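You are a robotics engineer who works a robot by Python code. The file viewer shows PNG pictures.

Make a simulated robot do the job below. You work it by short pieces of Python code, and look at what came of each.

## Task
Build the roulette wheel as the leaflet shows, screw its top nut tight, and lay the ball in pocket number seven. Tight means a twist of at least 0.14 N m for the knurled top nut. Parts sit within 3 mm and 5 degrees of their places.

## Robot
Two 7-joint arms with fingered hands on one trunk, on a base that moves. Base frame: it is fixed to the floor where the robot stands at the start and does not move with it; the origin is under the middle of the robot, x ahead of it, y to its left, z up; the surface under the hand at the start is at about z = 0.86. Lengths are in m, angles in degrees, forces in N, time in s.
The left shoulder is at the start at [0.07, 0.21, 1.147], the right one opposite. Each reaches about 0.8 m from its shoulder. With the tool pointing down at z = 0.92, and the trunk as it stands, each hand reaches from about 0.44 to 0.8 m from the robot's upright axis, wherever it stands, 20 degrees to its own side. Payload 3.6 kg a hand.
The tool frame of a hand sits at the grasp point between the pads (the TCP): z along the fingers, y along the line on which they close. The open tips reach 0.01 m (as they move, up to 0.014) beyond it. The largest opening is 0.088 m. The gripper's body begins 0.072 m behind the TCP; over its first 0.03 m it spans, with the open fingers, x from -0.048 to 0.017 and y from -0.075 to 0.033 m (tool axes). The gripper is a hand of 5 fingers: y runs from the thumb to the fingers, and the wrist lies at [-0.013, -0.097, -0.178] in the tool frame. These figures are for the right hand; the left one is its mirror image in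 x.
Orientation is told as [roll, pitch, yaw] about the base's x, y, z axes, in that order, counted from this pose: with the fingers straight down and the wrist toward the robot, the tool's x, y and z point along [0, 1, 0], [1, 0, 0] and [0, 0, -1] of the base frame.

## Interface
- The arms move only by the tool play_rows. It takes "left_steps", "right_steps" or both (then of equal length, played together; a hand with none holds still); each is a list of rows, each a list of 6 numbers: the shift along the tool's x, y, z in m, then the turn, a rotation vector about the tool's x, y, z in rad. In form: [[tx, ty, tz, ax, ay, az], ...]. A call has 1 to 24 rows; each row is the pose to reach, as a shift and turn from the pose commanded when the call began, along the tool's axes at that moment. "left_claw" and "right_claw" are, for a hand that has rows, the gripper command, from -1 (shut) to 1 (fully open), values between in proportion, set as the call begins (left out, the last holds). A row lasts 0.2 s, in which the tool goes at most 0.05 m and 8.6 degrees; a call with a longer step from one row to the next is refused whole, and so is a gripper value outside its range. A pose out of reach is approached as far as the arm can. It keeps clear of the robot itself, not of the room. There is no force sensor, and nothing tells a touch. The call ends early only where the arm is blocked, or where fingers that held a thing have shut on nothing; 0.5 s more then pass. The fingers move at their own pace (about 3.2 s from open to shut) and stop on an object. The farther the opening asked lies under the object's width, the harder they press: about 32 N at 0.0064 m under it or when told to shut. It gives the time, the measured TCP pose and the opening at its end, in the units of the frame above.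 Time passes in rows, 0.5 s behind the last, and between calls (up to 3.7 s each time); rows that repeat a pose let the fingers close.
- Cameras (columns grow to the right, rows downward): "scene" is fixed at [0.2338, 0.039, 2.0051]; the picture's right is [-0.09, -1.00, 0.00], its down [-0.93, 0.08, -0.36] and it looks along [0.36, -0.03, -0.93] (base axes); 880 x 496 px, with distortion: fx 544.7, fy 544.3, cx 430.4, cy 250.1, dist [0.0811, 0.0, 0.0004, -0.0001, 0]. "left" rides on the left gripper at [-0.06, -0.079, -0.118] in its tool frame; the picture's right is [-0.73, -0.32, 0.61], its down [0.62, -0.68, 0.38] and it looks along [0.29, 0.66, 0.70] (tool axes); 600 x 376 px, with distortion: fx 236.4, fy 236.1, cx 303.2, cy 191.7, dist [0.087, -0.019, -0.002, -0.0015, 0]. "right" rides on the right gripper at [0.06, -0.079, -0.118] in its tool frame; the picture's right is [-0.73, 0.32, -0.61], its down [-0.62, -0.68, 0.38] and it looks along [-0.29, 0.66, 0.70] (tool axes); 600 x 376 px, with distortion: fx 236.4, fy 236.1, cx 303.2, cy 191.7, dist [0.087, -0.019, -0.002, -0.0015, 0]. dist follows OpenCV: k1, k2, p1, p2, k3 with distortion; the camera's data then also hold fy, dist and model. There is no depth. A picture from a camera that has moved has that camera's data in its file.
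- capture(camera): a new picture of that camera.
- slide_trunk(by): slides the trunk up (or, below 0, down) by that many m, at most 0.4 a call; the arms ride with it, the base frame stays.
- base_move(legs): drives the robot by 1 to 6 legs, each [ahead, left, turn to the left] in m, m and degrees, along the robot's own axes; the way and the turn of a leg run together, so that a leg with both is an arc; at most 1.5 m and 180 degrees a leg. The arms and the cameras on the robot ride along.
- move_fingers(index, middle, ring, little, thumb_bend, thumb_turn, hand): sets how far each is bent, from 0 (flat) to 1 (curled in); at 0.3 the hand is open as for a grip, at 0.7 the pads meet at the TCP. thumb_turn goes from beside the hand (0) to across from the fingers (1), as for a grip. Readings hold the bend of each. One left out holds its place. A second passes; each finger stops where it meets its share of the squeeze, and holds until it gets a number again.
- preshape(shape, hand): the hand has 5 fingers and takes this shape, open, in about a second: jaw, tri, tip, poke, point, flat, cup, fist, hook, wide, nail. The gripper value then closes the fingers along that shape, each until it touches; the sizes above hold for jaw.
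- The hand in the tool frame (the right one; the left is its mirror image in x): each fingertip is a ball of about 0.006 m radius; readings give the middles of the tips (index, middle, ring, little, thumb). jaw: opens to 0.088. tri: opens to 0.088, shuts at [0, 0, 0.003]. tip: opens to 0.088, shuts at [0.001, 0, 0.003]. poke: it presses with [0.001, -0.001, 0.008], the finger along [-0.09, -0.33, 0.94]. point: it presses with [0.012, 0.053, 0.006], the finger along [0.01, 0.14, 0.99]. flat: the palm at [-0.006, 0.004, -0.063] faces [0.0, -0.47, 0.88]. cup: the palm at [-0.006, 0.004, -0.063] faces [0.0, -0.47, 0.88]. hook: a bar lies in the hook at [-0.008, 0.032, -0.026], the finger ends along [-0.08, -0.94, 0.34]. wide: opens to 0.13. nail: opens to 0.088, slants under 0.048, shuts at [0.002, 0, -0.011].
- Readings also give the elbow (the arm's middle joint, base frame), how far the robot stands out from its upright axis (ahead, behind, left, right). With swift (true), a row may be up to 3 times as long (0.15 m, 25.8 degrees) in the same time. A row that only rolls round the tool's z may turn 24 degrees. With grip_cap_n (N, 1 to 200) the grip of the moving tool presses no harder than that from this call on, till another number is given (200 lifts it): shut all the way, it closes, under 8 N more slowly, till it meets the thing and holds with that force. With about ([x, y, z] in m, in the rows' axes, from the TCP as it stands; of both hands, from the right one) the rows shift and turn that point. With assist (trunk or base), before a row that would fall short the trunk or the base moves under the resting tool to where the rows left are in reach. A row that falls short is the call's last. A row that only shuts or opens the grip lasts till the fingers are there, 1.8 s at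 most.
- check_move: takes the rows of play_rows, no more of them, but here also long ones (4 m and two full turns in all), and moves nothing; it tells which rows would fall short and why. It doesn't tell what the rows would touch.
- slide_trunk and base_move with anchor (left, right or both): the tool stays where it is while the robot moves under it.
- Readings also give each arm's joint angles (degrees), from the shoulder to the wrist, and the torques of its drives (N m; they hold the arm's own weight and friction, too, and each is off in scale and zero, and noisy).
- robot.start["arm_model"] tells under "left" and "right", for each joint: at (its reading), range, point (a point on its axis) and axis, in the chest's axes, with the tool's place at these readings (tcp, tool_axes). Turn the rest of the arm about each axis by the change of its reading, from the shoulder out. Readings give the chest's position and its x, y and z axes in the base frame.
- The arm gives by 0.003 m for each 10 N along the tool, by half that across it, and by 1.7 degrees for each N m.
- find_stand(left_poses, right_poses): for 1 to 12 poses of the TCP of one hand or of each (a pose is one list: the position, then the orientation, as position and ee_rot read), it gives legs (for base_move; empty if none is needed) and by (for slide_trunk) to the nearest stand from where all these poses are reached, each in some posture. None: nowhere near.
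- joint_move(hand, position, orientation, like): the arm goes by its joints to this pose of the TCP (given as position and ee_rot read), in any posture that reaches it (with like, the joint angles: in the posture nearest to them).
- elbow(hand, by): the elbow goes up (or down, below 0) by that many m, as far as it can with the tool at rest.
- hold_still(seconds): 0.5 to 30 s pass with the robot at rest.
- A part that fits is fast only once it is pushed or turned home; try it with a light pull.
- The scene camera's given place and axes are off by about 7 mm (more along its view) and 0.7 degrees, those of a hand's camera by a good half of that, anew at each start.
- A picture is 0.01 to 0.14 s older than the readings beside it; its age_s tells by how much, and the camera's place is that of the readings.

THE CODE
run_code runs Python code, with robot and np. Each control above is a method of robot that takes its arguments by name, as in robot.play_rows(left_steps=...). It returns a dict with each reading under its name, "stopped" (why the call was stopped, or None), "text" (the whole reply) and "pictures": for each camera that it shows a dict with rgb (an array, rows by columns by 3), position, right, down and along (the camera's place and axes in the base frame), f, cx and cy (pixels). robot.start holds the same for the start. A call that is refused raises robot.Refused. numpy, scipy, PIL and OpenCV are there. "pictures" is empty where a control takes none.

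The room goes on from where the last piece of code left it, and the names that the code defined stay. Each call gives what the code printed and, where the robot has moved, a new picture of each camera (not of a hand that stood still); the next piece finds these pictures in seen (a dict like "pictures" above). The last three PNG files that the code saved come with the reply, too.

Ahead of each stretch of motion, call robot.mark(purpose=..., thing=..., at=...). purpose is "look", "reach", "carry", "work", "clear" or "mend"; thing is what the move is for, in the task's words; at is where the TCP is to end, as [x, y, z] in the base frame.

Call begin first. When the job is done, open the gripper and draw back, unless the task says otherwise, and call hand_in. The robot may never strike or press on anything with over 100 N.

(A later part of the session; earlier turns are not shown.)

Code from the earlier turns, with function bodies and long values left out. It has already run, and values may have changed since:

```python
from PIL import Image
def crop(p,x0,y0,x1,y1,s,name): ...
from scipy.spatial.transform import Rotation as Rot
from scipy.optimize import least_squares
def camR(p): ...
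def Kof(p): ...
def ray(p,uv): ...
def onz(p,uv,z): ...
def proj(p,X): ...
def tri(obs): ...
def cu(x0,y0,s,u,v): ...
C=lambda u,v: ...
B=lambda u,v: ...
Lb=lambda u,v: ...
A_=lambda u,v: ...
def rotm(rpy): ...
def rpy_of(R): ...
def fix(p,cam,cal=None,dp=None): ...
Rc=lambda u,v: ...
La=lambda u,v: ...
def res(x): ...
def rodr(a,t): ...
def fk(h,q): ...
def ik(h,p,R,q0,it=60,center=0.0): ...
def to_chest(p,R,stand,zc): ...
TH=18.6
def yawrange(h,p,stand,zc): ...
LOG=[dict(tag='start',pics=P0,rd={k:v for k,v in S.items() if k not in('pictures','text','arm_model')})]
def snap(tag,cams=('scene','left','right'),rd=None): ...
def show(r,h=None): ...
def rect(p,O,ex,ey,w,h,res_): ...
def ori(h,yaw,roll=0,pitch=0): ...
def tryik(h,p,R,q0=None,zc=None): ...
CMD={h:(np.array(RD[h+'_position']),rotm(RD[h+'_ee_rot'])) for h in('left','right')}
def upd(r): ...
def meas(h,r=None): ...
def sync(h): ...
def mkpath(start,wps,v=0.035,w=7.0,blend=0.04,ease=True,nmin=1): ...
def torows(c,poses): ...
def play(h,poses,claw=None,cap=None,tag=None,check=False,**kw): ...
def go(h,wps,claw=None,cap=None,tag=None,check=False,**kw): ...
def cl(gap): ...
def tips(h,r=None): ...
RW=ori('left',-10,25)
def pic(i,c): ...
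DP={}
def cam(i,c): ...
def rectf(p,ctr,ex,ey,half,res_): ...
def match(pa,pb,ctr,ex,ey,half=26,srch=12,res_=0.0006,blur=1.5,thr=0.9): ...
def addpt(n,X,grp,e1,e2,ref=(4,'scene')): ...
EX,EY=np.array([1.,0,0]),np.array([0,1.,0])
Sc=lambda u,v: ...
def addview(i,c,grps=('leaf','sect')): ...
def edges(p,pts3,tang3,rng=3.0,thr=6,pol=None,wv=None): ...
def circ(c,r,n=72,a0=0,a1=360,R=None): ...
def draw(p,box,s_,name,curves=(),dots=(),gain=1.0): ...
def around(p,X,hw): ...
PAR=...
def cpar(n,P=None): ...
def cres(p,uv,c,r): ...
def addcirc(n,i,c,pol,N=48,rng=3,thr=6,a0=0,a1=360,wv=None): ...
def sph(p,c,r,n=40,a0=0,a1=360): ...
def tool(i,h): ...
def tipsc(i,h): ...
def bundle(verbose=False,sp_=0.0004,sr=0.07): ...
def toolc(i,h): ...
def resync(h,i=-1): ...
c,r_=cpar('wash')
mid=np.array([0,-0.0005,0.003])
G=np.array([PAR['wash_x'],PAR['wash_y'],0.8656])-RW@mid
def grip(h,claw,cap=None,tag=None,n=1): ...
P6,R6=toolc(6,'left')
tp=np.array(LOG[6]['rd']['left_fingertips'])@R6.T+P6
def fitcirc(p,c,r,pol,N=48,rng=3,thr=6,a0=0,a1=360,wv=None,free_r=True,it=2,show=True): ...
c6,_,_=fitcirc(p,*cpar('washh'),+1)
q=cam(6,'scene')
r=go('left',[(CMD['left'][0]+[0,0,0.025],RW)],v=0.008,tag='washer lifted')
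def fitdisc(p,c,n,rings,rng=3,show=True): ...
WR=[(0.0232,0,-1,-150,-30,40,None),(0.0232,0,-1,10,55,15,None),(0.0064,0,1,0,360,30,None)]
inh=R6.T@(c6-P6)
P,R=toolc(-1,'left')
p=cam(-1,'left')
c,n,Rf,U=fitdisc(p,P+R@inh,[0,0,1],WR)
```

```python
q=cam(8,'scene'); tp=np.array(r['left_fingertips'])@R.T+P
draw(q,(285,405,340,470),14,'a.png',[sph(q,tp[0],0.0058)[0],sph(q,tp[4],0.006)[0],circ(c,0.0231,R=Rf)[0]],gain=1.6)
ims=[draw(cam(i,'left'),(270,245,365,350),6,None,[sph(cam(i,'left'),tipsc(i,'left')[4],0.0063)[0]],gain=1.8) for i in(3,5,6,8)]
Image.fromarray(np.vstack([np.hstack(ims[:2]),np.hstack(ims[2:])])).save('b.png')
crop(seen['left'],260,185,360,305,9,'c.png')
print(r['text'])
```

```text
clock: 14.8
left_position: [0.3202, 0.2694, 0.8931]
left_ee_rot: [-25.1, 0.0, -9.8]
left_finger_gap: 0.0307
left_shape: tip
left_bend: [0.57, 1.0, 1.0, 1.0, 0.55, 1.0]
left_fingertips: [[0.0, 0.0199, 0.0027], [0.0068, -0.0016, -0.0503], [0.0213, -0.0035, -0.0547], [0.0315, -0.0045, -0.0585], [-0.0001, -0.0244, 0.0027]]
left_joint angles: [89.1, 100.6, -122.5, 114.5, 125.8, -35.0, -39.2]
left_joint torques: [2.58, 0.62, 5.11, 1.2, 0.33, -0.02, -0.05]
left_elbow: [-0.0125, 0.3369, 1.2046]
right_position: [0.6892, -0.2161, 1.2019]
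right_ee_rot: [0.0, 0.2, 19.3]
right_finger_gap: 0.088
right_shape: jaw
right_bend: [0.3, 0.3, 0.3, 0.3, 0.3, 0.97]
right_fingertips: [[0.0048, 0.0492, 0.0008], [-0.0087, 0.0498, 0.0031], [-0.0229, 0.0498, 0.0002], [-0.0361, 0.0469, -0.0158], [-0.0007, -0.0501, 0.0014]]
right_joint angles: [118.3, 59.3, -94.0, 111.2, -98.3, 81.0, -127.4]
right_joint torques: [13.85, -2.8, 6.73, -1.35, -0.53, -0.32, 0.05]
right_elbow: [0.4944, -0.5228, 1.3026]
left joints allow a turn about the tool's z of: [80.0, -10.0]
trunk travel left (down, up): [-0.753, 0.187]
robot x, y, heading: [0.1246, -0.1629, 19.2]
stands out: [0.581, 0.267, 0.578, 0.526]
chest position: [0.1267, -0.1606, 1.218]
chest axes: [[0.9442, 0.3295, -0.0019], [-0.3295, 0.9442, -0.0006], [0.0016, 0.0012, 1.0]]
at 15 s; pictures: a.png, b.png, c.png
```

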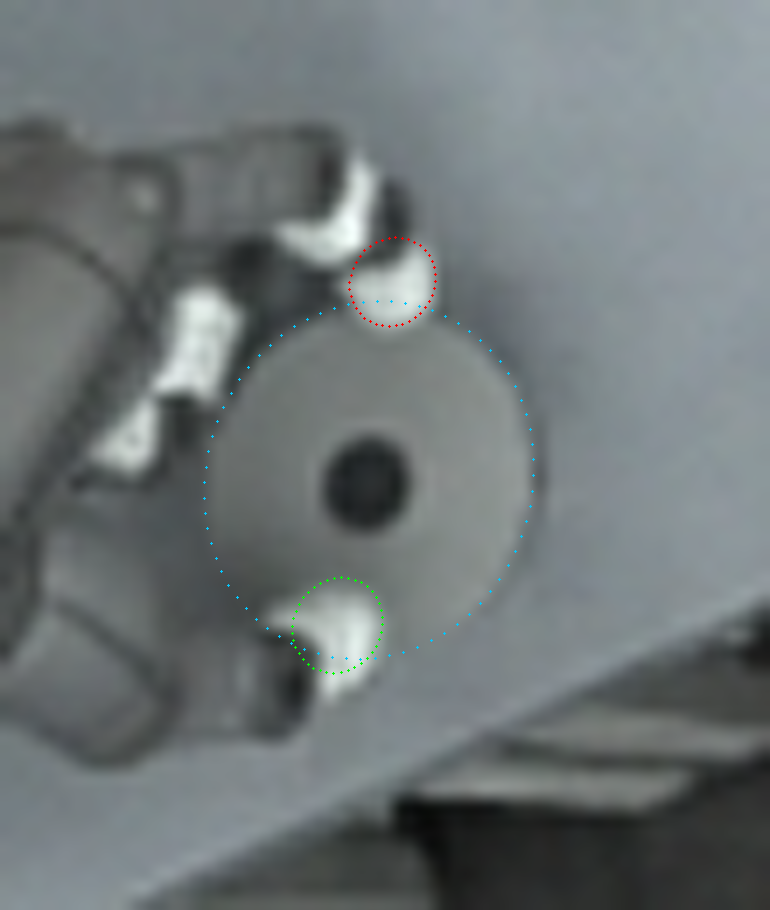

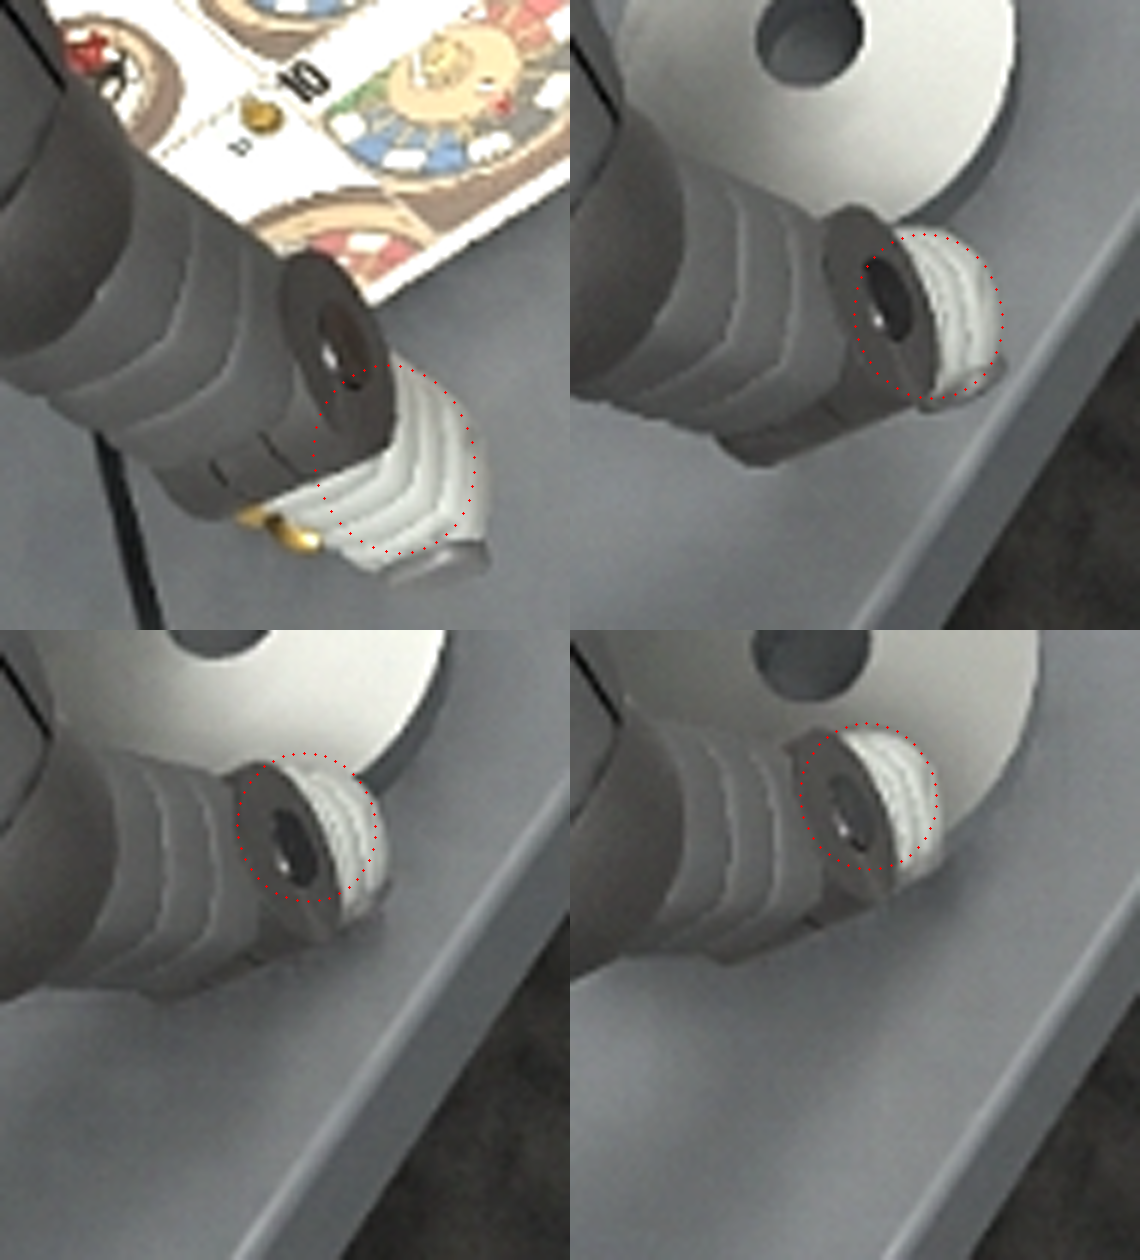

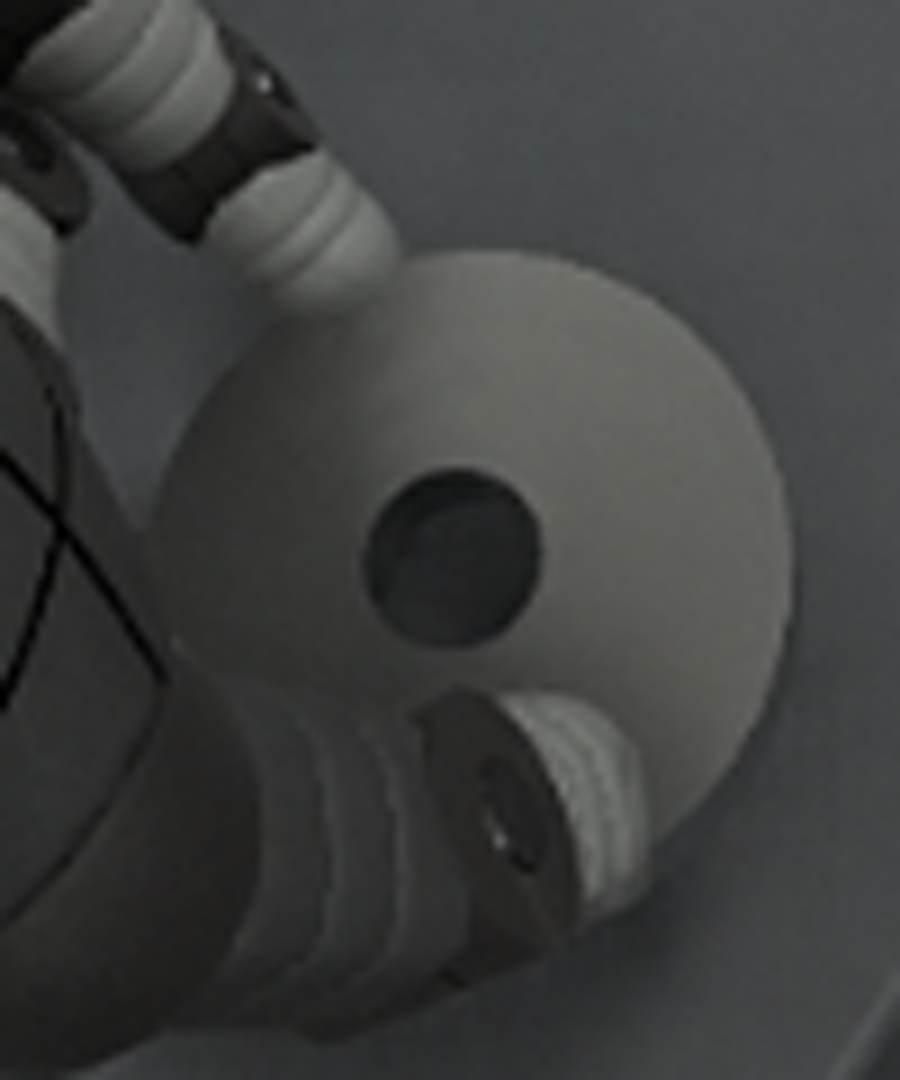

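```python
Uu=np.array([np.cos(np.radians(TH)),np.sin(np.radians(TH)),0]); Vv=np.array([-Uu[1],Uu[0],0]); EZ=np.array([0,0,1.])
E=onz(cam(6,'left'),[cu(250,170,7,840,640),cu(250,170,7,530,1040),cu(250,170,7,840,680),cu(250,170,7,565,1040)],0.86); print(E,E@Uu)
E=onz(cam(5,'left'),[cu(250,170,7,840,712),cu(250,170,7,590,1040),cu(250,170,7,840,750),cu(250,170,7,618,1040)],0.86); print(E,E@Uu)
print('washer u',c@Uu,'thumb u',tp[4]@Uu, P, CMD['left'][0])
```

```text
[[0.2849 0.2454 0.86  ]
 [0.2739 0.2827 0.86  ]
 [0.2823 0.2475 0.86  ]
 [0.2725 0.2805 0.86  ]] [0.3483 0.3498 0.3465 0.3478]
[[0.2849 0.2439 0.86  ]
 [0.2752 0.2777 0.86  ]
 [0.2823 0.246  0.86  ]
 [0.274  0.2757 0.86  ]] [0.3478 0.3494 0.346  0.3476]
washer u 0.38208561039744354 thumb u 0.36556397670727653 [0.3181 0.27   0.8923] [0.3168 0.2699 0.8933]
at 15 s; pictures: none, as the robot has not moved
```

```python
resync('left',8)
tgt=CMD['left'][0]-0.013*Uu; tgt[2]=0.8752
robot.mark(purpose='mend',thing='washer slipped in the pinch: set it down and grip it lower',at=tgt.tolist())
r=go('left',[(tgt+[0,0,0.006],RW),(tgt,RW)],v=0.008)
r=grip('left',cl(0.058),tag='washer down')
p=cam(-1,'left'); P,R=toolc(-1,'left'); print(P,r['left_fingertips'])
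cw,_,_=fitcirc(p,np.r_[(c-0.013*Uu)[:2],0.8665],0.0064,+1,rng=5); fitcirc(p,cw,0.0232,-1,a0=-150,a1=-30); print(cw@Uu)
draw(p,(260,175,370,325),7,'a.png',[circ(cw,0.0232)[0]],gain=1.5)
```

```text
n=5 t=16.4 pos [0.3062 0.2651 0.8766] rot [-25.1, 0.0, -9.8] err mm [ 0.4 -0.8  1.4] deg [-0.1  0.   0.2] gap 0.0316
   q [88.2, 100.9, -125.6, 114.4, 127.9, -32.5, -43.7] tau [1.83, 0.4, 4.94, 1.27, 0.25, 0.06, 0.0] chest z 1.2181
n=1 t=18.0 pos [0.3059 0.265  0.877 ] rot [-25.1, 0.0, -9.8] err mm [ 0.1 -0.9  1.8] deg [-0.1  0.   0.2] gap 0.0591
   q [88.2, 101.0, -125.5, 114.5, 127.9, -32.5, -43.7] tau [2.15, 0.49, 4.59, 1.0, 0.28, 0.02, -0.06] chest z 1.218
log 9 washer down
[0.3047 0.2658 0.8753] [[-0.0001, 0.034, 0.0038], [0.0061, -0.0027, -0.0398], [0.0208, -0.006, -0.0473], [0.0299, -0.0072, -0.0519], [0.0003, -0.0362, 0.0014]]
circle [0.2987 0.2659 0.8665] r 0.0063 n 48 sd 0.08
circle [0.2988 0.2661 0.8665] r 0.0233 n 48 sd 0.13
0.3679367654689509
at 18 s; pictures: scene, left, a.png
```

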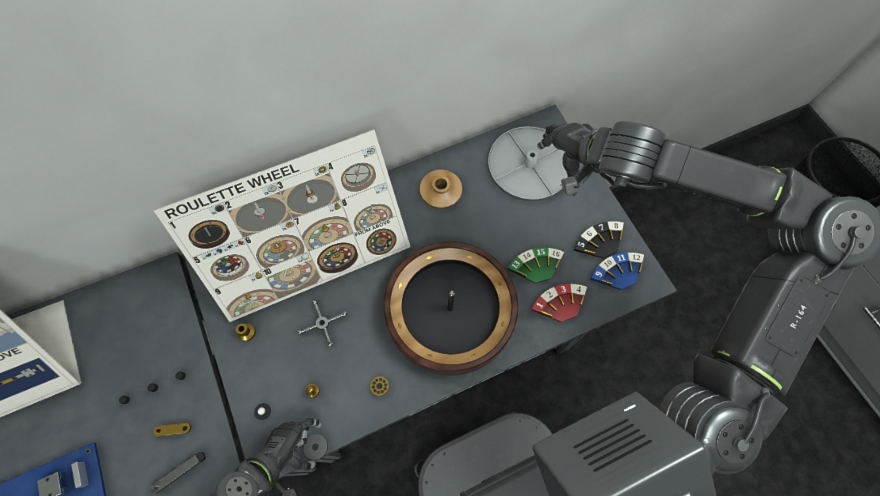

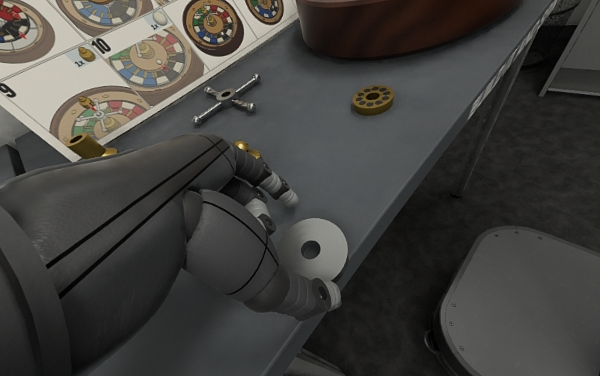

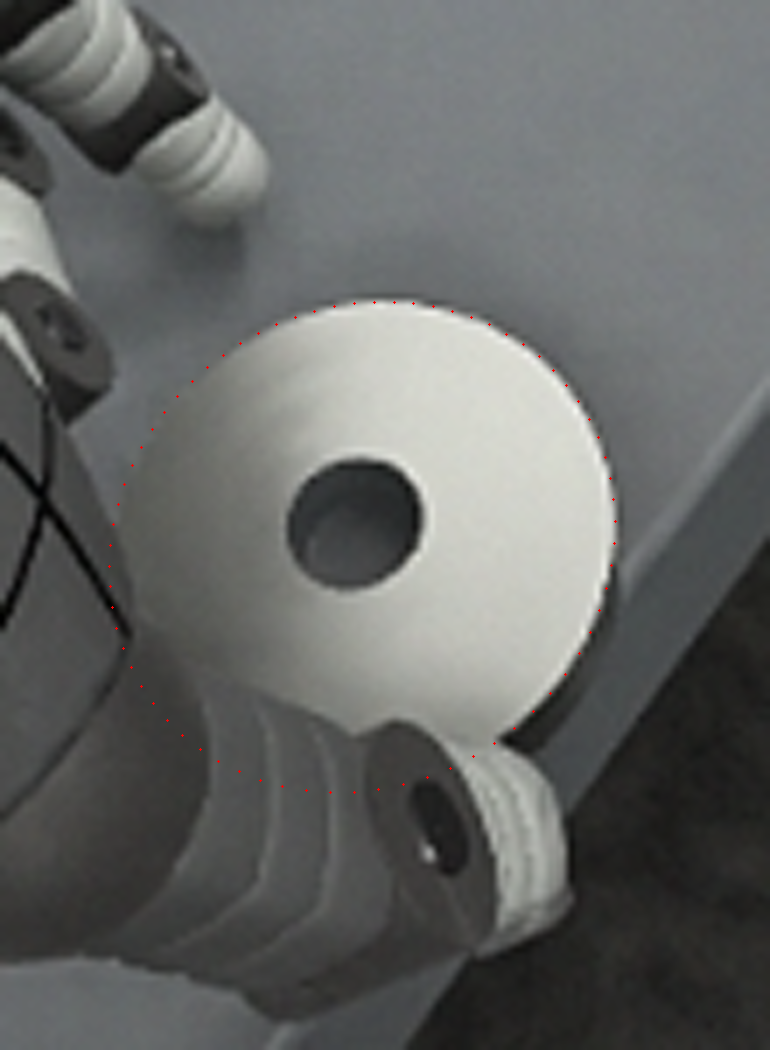

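```python
resync('left')
RW=ori('left',-8,25,-3)
mid=np.array([0,-0.0018,0.003])
G=np.array([cw[0],cw[1],0.8628])-RW@mid
r=go('left',[(G+[0,0,0.006],RW),(G,RW)],v=0.006,tag='washer low')
print(G,toolc(-1,'left')[0],r['left_fingertips'])
r=grip('left',-1,cap=8,tag='washer gripped 2')
P,R=toolc(-1,'left'); print(P,r['left_fingertips'])
p=cam(-1,'left'); c,n,Rf,U=fitdisc(p,cw,[0,0,1],WR); inh=R.T@(c-P); print(inh)
draw(p,(260,185,360,305),9,'a.png',[circ(c,0.0232,R=Rf)[0]],U,gain=1.5)
```

```text
n=4 t=19.3 pos [0.3021 0.267  0.8672] rot [-25.2, -3.2, -8.3] err mm [1.6 0.  1.6] deg [-0.2 -0.2 -0.3] gap 0.0594
   q [90.6, 102.1, -130.9, 113.3, 135.7, -29.6, -53.4] tau [1.64, 0.15, 3.46, 1.03, 0.19, -0.06, -0.08] chest z 1.2181
log 10 washer low
[0.3005 0.267  0.8656] [0.3005 0.2667 0.868 ] [[0.0002, 0.0352, 0.0043], [0.0061, -0.0027, -0.0398], [0.0208, -0.006, -0.0473], [0.0299, -0.0072, -0.0519], [0.0003, -0.0362, 0.0014]]
n=1 t=22.7 pos [0.3027 0.2655 0.8688] rot [-25.2, -3.3, -8.3] err mm [ 2.2 -1.5  3.2] deg [-0.2 -0.3 -0.3] gap 0.0377
   q [90.7, 102.1, -130.8, 113.4, 135.8, -29.7, -53.5] tau [-0.03, 0.14, 2.57, 0.18, -0.2, -0.15, -0.11] chest z 1.2176
log 11 washer gripped 2
[0.3018 0.2667 0.8679] [[-0.0006, 0.0228, 0.0035], [0.0073, -0.0033, -0.0463], [0.0206, -0.0066, -0.0504], [0.03, -0.0068, -0.0554], [-0.0001, -0.0294, 0.0032]]
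disc [0.2996 0.2668 0.8663] tilt deg [-0.4216 -0.2167] n [40, 12, 30] mad 0.08
[ 0.0004 -0.0023  0.0014]
at 23 s; pictures: scene, left, a.png
```

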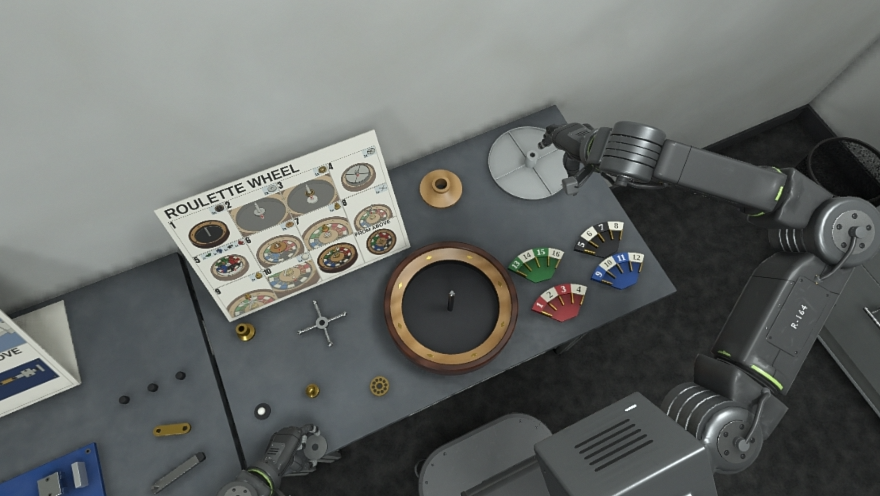

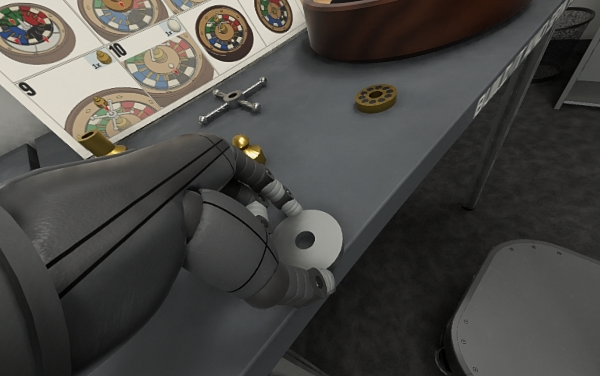

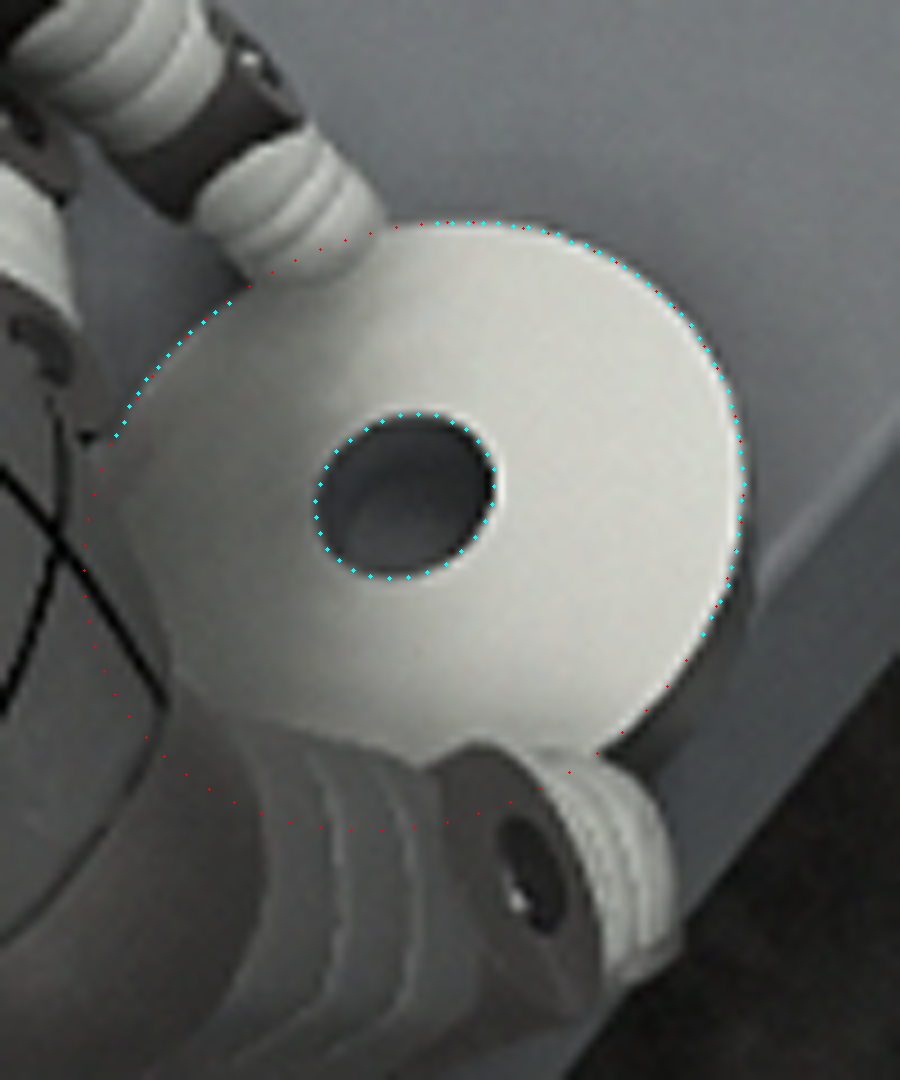

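```python
robot.mark(purpose='carry',thing='washer onto the spindle',at=[0.55,-0.026,0.885])
r=go('left',[(CMD['left'][0]+[0,0,0.012],RW),(CMD['left'][0]+[0.015,-0.005,0.03],RW)],v=0.008,cap=5,tag='washer lifted 2')
P,R=toolc(-1,'left'); print(P,r['left_fingertips'])
p=cam(-1,'left'); c,n,Rf,U=fitdisc(p,P+R@inh,[0,0,1],WR); inh=R.T@(c-P); print(inh)
draw(p,(260,185,360,305),9,'a.png',[circ(c,0.0232,R=Rf)[0]],U,gain=1.5)
# spindle size from the start picture of the right hand
q=cam(0,'right'); bx,by=PAR['bowl_x'],PAR['bowl_y']
draw(q,(5,85,75,180),11,'b.png',[circ((bx,by,0.992),0.004,30)[0],circ((bx,by,0.978),0.006,30)[0],circ((bx,by,0.872),0.006,30)[0]],gain=2)
```

```text
n=7 t=24.6 pos [0.3165 0.2599 0.8953] rot [-25.3, -3.0, -8.1] err mm [ 1.  -2.1 -0.3] deg [-0.3  0.  -0.1] gap 0.0385
   q [88.0, 102.8, -122.8, 117.0, 128.7, -31.5, -42.6] tau [2.16, 0.85, 4.85, 1.47, 0.34, 0.09, -0.07] chest z 1.2173
log 12 washer lifted 2
[0.3165 0.2604 0.8955] [[-0.0007, 0.0221, 0.0029], [0.007, -0.0018, -0.0468], [0.021, -0.003, -0.0534], [0.0301, -0.0051, -0.0584], [-0.0001, -0.0299, 0.0025]]
disc [0.3132 0.2608 0.894 ] tilt deg [-0.9337  0.8009] n [40, 2, 30] mad 0.07
[ 0.0005 -0.0034  0.0013]
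at 25 s; pictures: scene, left, a.png, b.png
```

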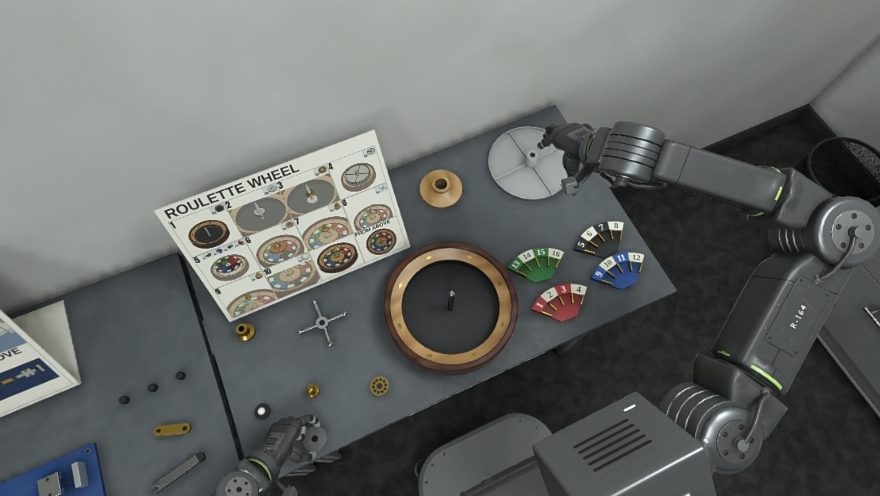

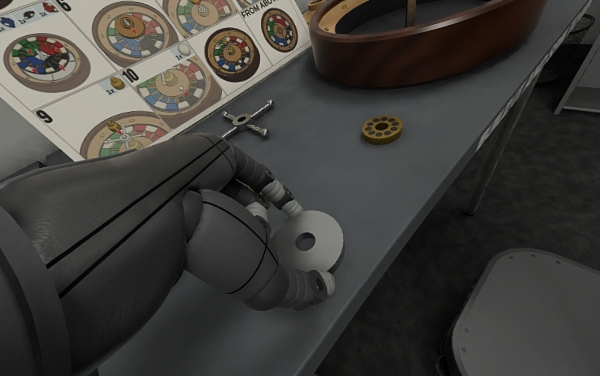

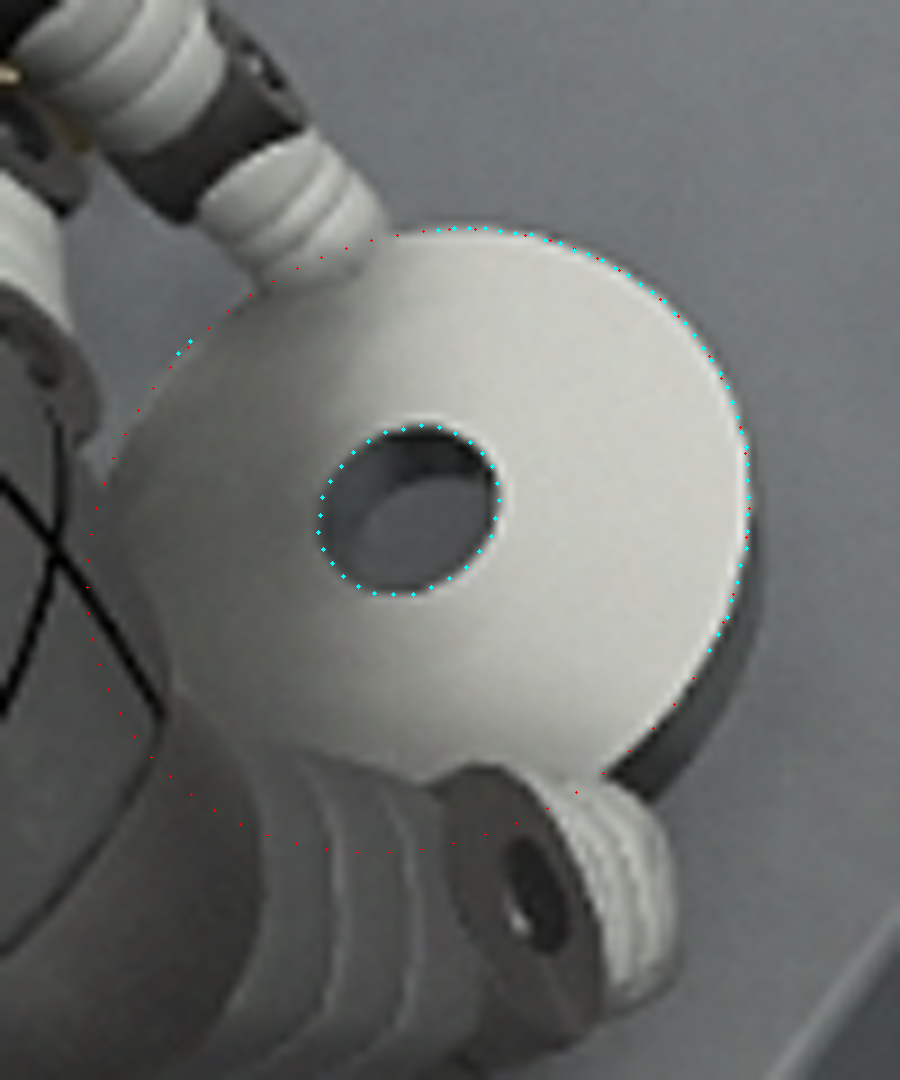

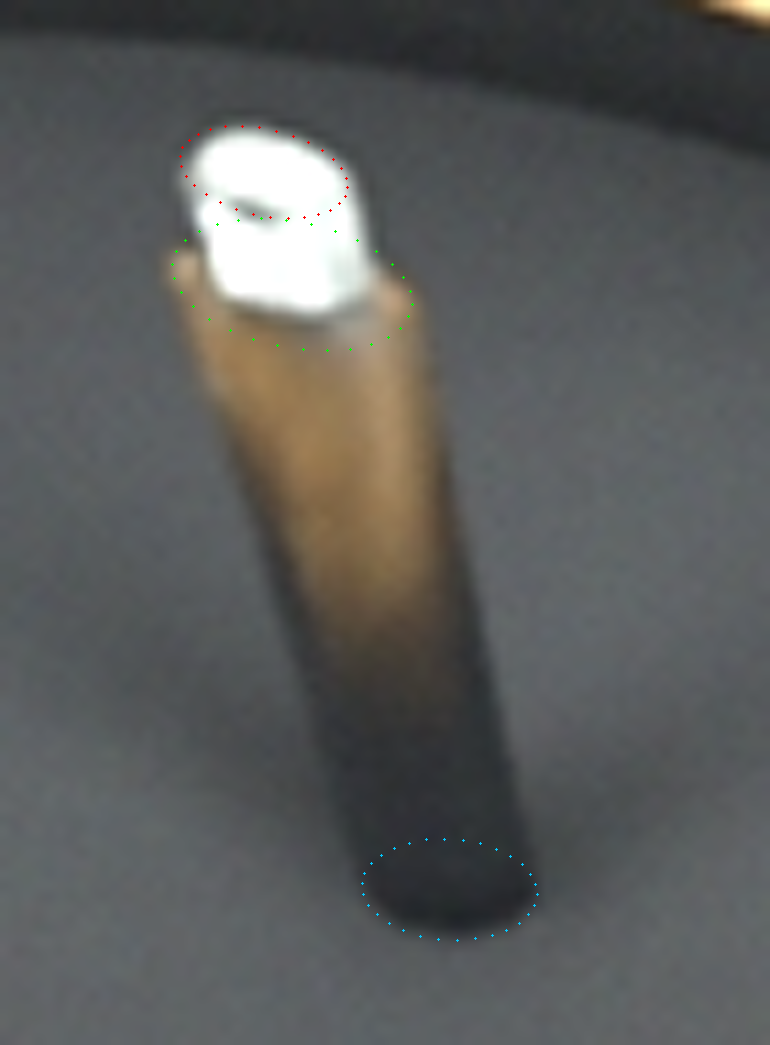

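```python
def level(Rnom,nh):
    """tool orientation near Rnom that turns the in-hand normal nh upright"""
    n=Rnom@nh; ax=np.cross(n,EZ); return Rot.from_rotvec(ax/ max(np.linalg.norm(ax),1e-9)*np.arcsin(np.linalg.norm(ax))).as_matrix()@Rnom
nh=R.T@n
resync('left')
RS=level(ori('left',-25,25,-3),nh)
SP=np.array([PAR['bowl_x'],PAR['bowl_y'],0])
G=SP+[0,0,0.992+0.007+0.007]-RS@inh
r=go('left',[(CMD['left'][0]+[0.06,-0.07,0.10],RW),(G+[-0.02,0.025,0.02],RS),(G,RS)],v=0.03,blend=0.08,tag='washer over spindle')
P,R=toolc(-1,'left'); print(P,G,r['left_fingertips'])
i=len(LOG)-1
addview(i,'left'); addcirc('trk',i,'left',+1,N=90,rng=4,thr=15); addcirc('coneh',i,'left',+1,N=16,rng=2.5,thr=10)
```

```text
n=16 t=29.0 pos [ 0.5519 -0.0281  1.01  ] rot [-24.8, -2.1, -25.0] err mm [-0.7  0.3  2.5] deg [-0.3 -0.1  0. ] gap 0.0385
   q [89.2, 40.7, -98.8, 113.9, 83.9, -36.4, 38.3] tau [10.96, 0.42, 6.53, 0.46, 0.15, 0.8, -0.06] chest z 1.217
log 13 washer over spindle
[ 0.5501 -0.0276  1.0098] [ 0.5526 -0.0284  1.0075] [[-0.0007, 0.0221, 0.0029], [0.007, -0.0018, -0.0468], [0.0209, -0.0039, -0.0542], [0.0301, -0.0051, -0.0584], [-0.0001, -0.0299, 0.0025]]
view 13 left 15
trk 13 left 47 mean 0.07 sd 0.73
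at 29 s; pictures: scene, left
```

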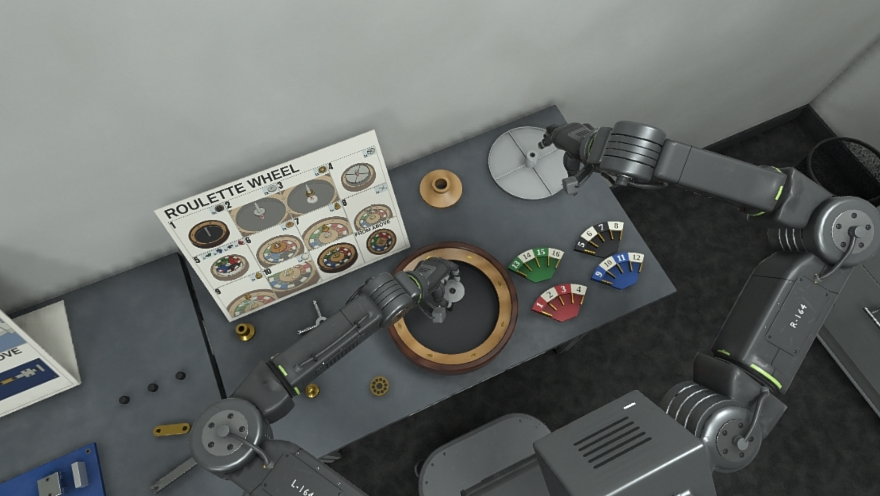

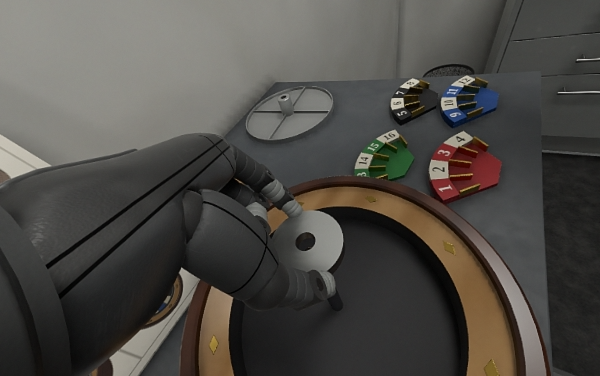

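```python
bundle()
SP=np.array([PAR['bowl_x'],PAR['bowl_y'],0])
P,R=toolc(i,'left'); p=cam(i,'left'); c,n,Rf,U=fitdisc(p,P+R@inh,R@nh,WR); inh=R.T@(c-P); nh=R.T@n; print(P,inh,'offset mm',(c-SP)[:2]*1000)
spc=lambda:[circ(SP+[0,0,0.992],0.004,30)[0],circ(SP+[0,0,0.978],0.006,30)[0],circ(SP+[0,0,0.872],0.006,30)[0]]
draw(p,(260,195,360,320),9,'a.png',spc()+[circ(c-0.007*n,0.0064,R=Rf)[0]],gain=2)
q=cam(i,'scene'); fitcirc(q,c,0.0232,-1,a0=-170,a1=-30,rng=2)
draw(q,(425,260,485,325),14,'b.png',[circ(c,0.0232,R=Rf)[0]],gain=1.5)
crop(p,345,65,515,210,7,'c.png')
```

```text
scene [-3.89 -3.68 -9.47] [0.849 0.04  0.294] +- [1.32 1.24 0.92] [0.065 0.071 0.054]
left [3.11 1.31 4.81] [-0.175 -0.177 -0.355] +- [0.38 0.41 0.59] [0.047 0.066 0.058]
right [ 0.27  5.27 -3.45] [ 0.066 -0.025 -0.274] +- [0.53 0.52 0.71] [0.086 0.072 0.063]
{'bowl_x': '0.5493+-0.6', 'bowl_y': '-0.0269+-0.4', 'trk_z': '0.9007+-0.7', 'trk_r': '0.1036+-0.1', 'cone_x': '0.8467+-0.7', 'cone_y': '-0.0368+-0.5', 'coneh_z': '0.8895+-0.7', 'coneh_r': '0.0143+-0.1', 'wash_x': '0.3166+-0.5', 'wash_y': '0.2689+-0.4', 'wash_z': '0.8664+-0.7', 'wash_r': '0.0232+-0.1', 'washh_r': '0.0063+-0.1', 'bear_x': '0.4023+-0.5', 'bear_y': '0.1345+-0.4', 'bear_z': '0.8667+-0.6', 'bear_r': '0.0193+-0.2', 'bearh_r': '0.0063+-0.2', 'rot_x': '0.8960+-50.0', 'rot_y': '-0.2555+-50.0', 'rot_z': '0.8680+-50.0', 'rot_r': '0.1000+-50.0', 'leaf_a': '-0.0076+-1.1', 'leaf_b': '-0.0042+-1.1', 'leaf_c': '-0.0003+-0.7', 'sect_z': '0.8713+-0.7'}
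(5, 'left') [-0.16  0.03 -0.4 ] [0.06 0.02 0.02]
(6, 'left') [ 0.39 -0.05 -0.46] [ 0.04 -0.    0.  ]
(13, 'left') [ 0.08 -0.44  0.3 ] [0.01 0.07 0.04]
disc [ 0.5475 -0.027   1.0083] tilt deg [0.8698 0.5559] n [38, 6, 30] mad 0.08
[ 0.5504 -0.0282  1.0098] [ 0.0005 -0.0031  0.0014] offset mm [-1.7837 -0.1283]
circle [ 0.5473 -0.0275  1.0083] r 0.0229 n 47 sd 0.27
at 29 s; pictures: a.png, b.png, c.png
```

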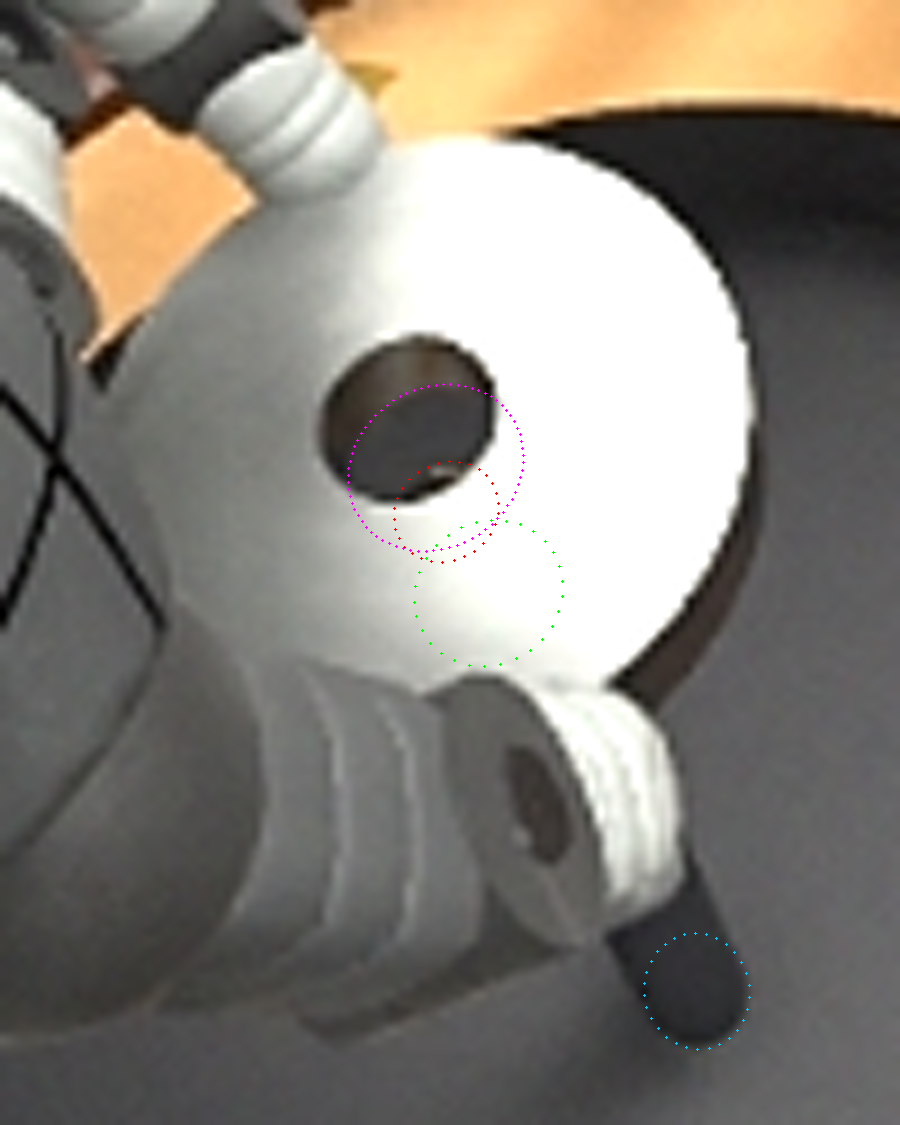

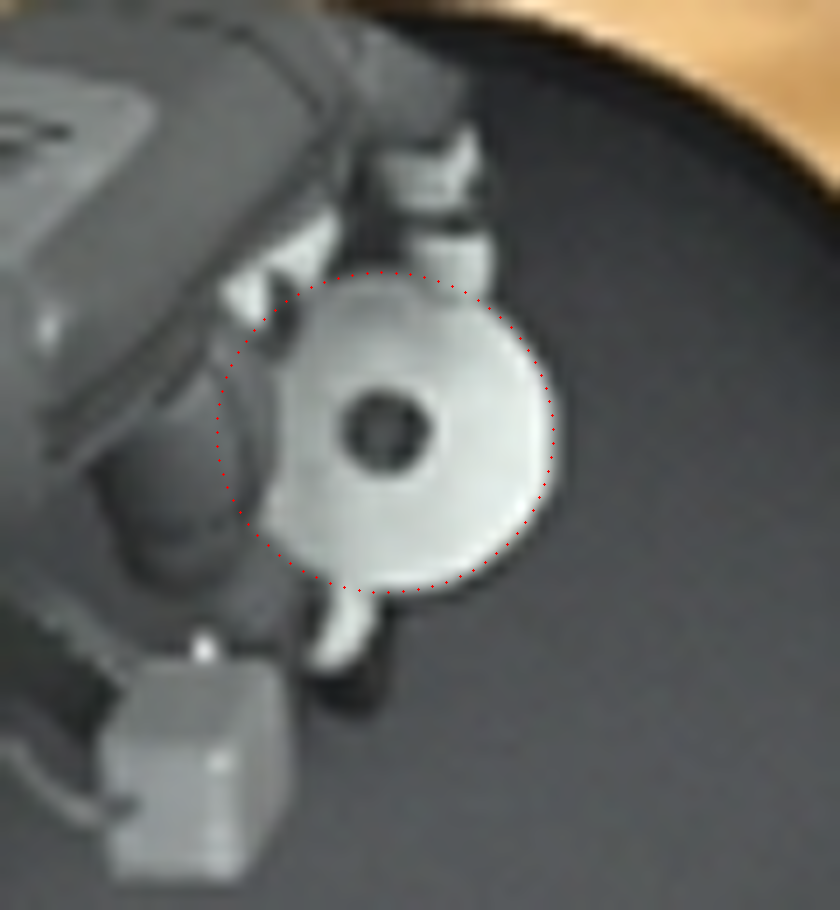

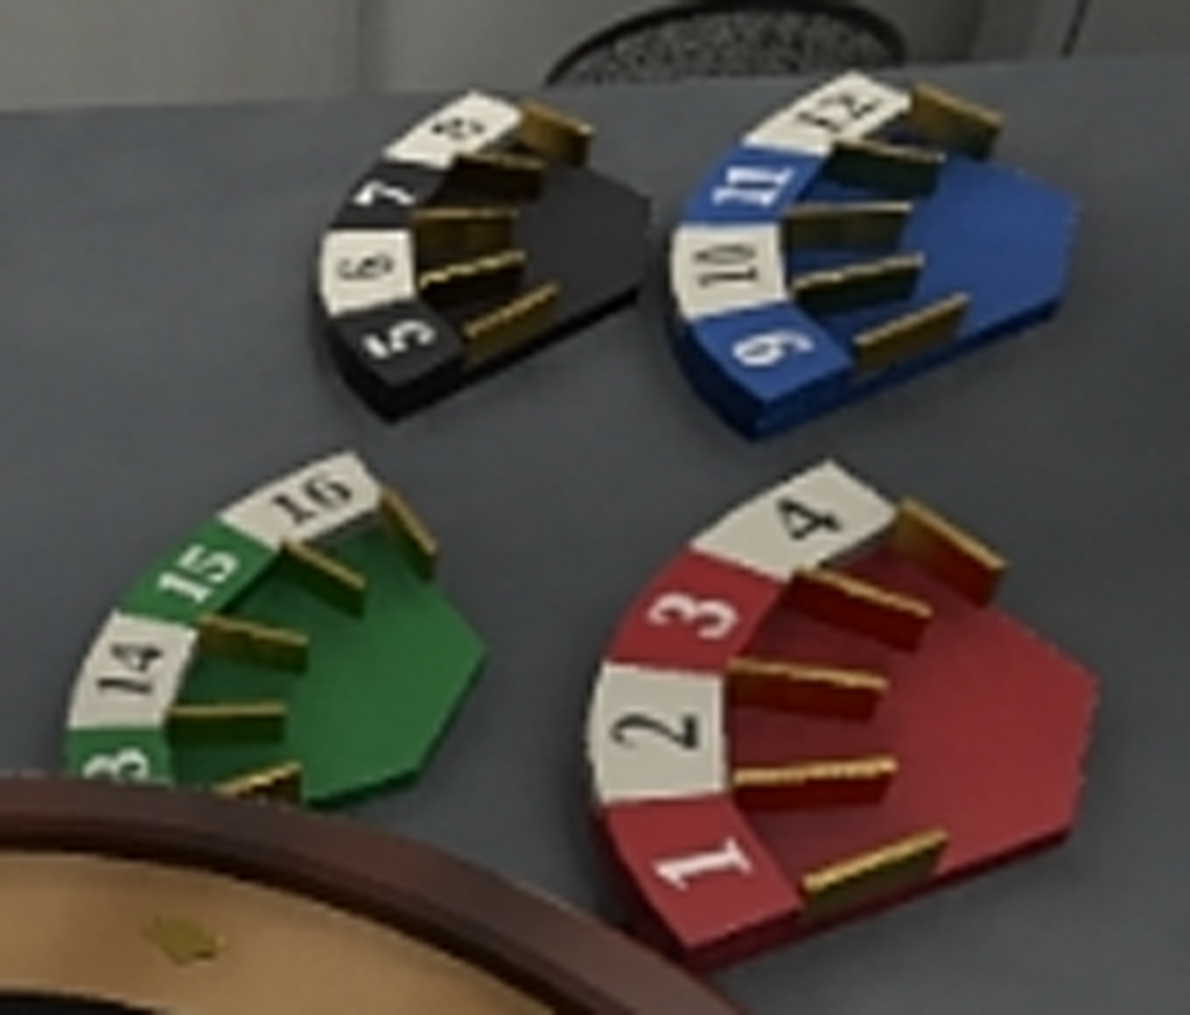

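```python
def shift(h,d,dR=None,about=None,**kw):
    p0,R0_=CMD[h]; R1=R0_ if dR is None else dR@R0_
    p1=p0+np.array(d,float)
    if about is not None: p1=p1+R0_@about-R1@about
    return go(h,[(p1,R1)],**kw)
def locate(i,c,use=('trk',),verbose=True):
    """refine one picture's pose on the bowl's track edge (and other known circles)"""
    i%=len(LOG); DP.pop((i,c),None); p0=cam(i,c); E_=[]
    for n in use:
        ctr,r=cpar(n); E_.append((edges(p0,*circ(ctr,r,180),rng=3,thr=15,pol=1,wv=(1,0,-1))[0],ctr,r))
    def f(x):
        p=fix(p0,'x',{'x':x}); e=np.concatenate([cres(p,uv,ctr,r) for uv,ctr,r in E_ if len(uv)>1])/0.3
        return np.r_[np.sign(e)*np.sqrt(2*np.log1p(e*e/2)),x[:3]/0.0004,x[3:]/np.radians(0.06)]
    so=least_squares(f,np.zeros(6),x_scale=1e-3); DP[(i,c)]=so.x
    if verbose: print('locate',[len(e[0]) for e in E_],np.round(so.x[:3]*1000,2),np.round(np.degrees(so.x[3:]),3),'res %.2f'%(np.median(np.abs(so.fun))*0.3))
def upright(n): 
    ax=np.cross(n,EZ); return Rot.from_rotvec(ax).as_matrix()
d=SP+[0,0,0.9885]-c
p0=CMD['left'][0]; R1=upright(n*[.7,.7,1])@CMD['left'][1]
r=go('left',[(p0+d*[1,1,0.35],R1),(p0+d,R1)],v=0.008,tag='washer on tip')
locate(-1,'left')
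P,R=toolc(-1,'left'); p=cam(-1,'left'); c,n,Rf,U=fitdisc(p,P+R@inh,R@nh,WR); inh=R.T@(c-P); nh=R.T@n; print(P,inh,'offset mm',(c-SP)[:2]*1000)
draw(p,(275,205,350,280),14,'a.png',spc()+[circ(c,0.0064,R=Rf)[0]],gain=1.3)
```

```text
n=5 t=30.5 pos [ 0.5534 -0.0257  0.9901] rot [-24.1, -2.2, -25.0] err mm [-0.9  2.6  2.4] deg [-0.1  0.2  0. ] gap 0.0374
   q [86.9, 40.3, -99.7, 112.7, 81.1, -34.9, 37.9] tau [11.21, -0.11, 6.52, 0.21, 0.11, 0.73, -0.08] chest z 1.217
log 14 washer on tip
locate [92] [ 0.5  -0.47  0.17] [ 0.025  0.074 -0.045] res 0.08
disc [ 0.5506 -0.0247  0.9873] tilt deg [0.8856 1.1055] n [39, 11, 25] mad 0.05
[ 0.553  -0.026   0.9893] [ 0.0009 -0.0028  0.0017] offset mm [1.2739 2.1645]
at 30 s; pictures: scene, left, a.png
```

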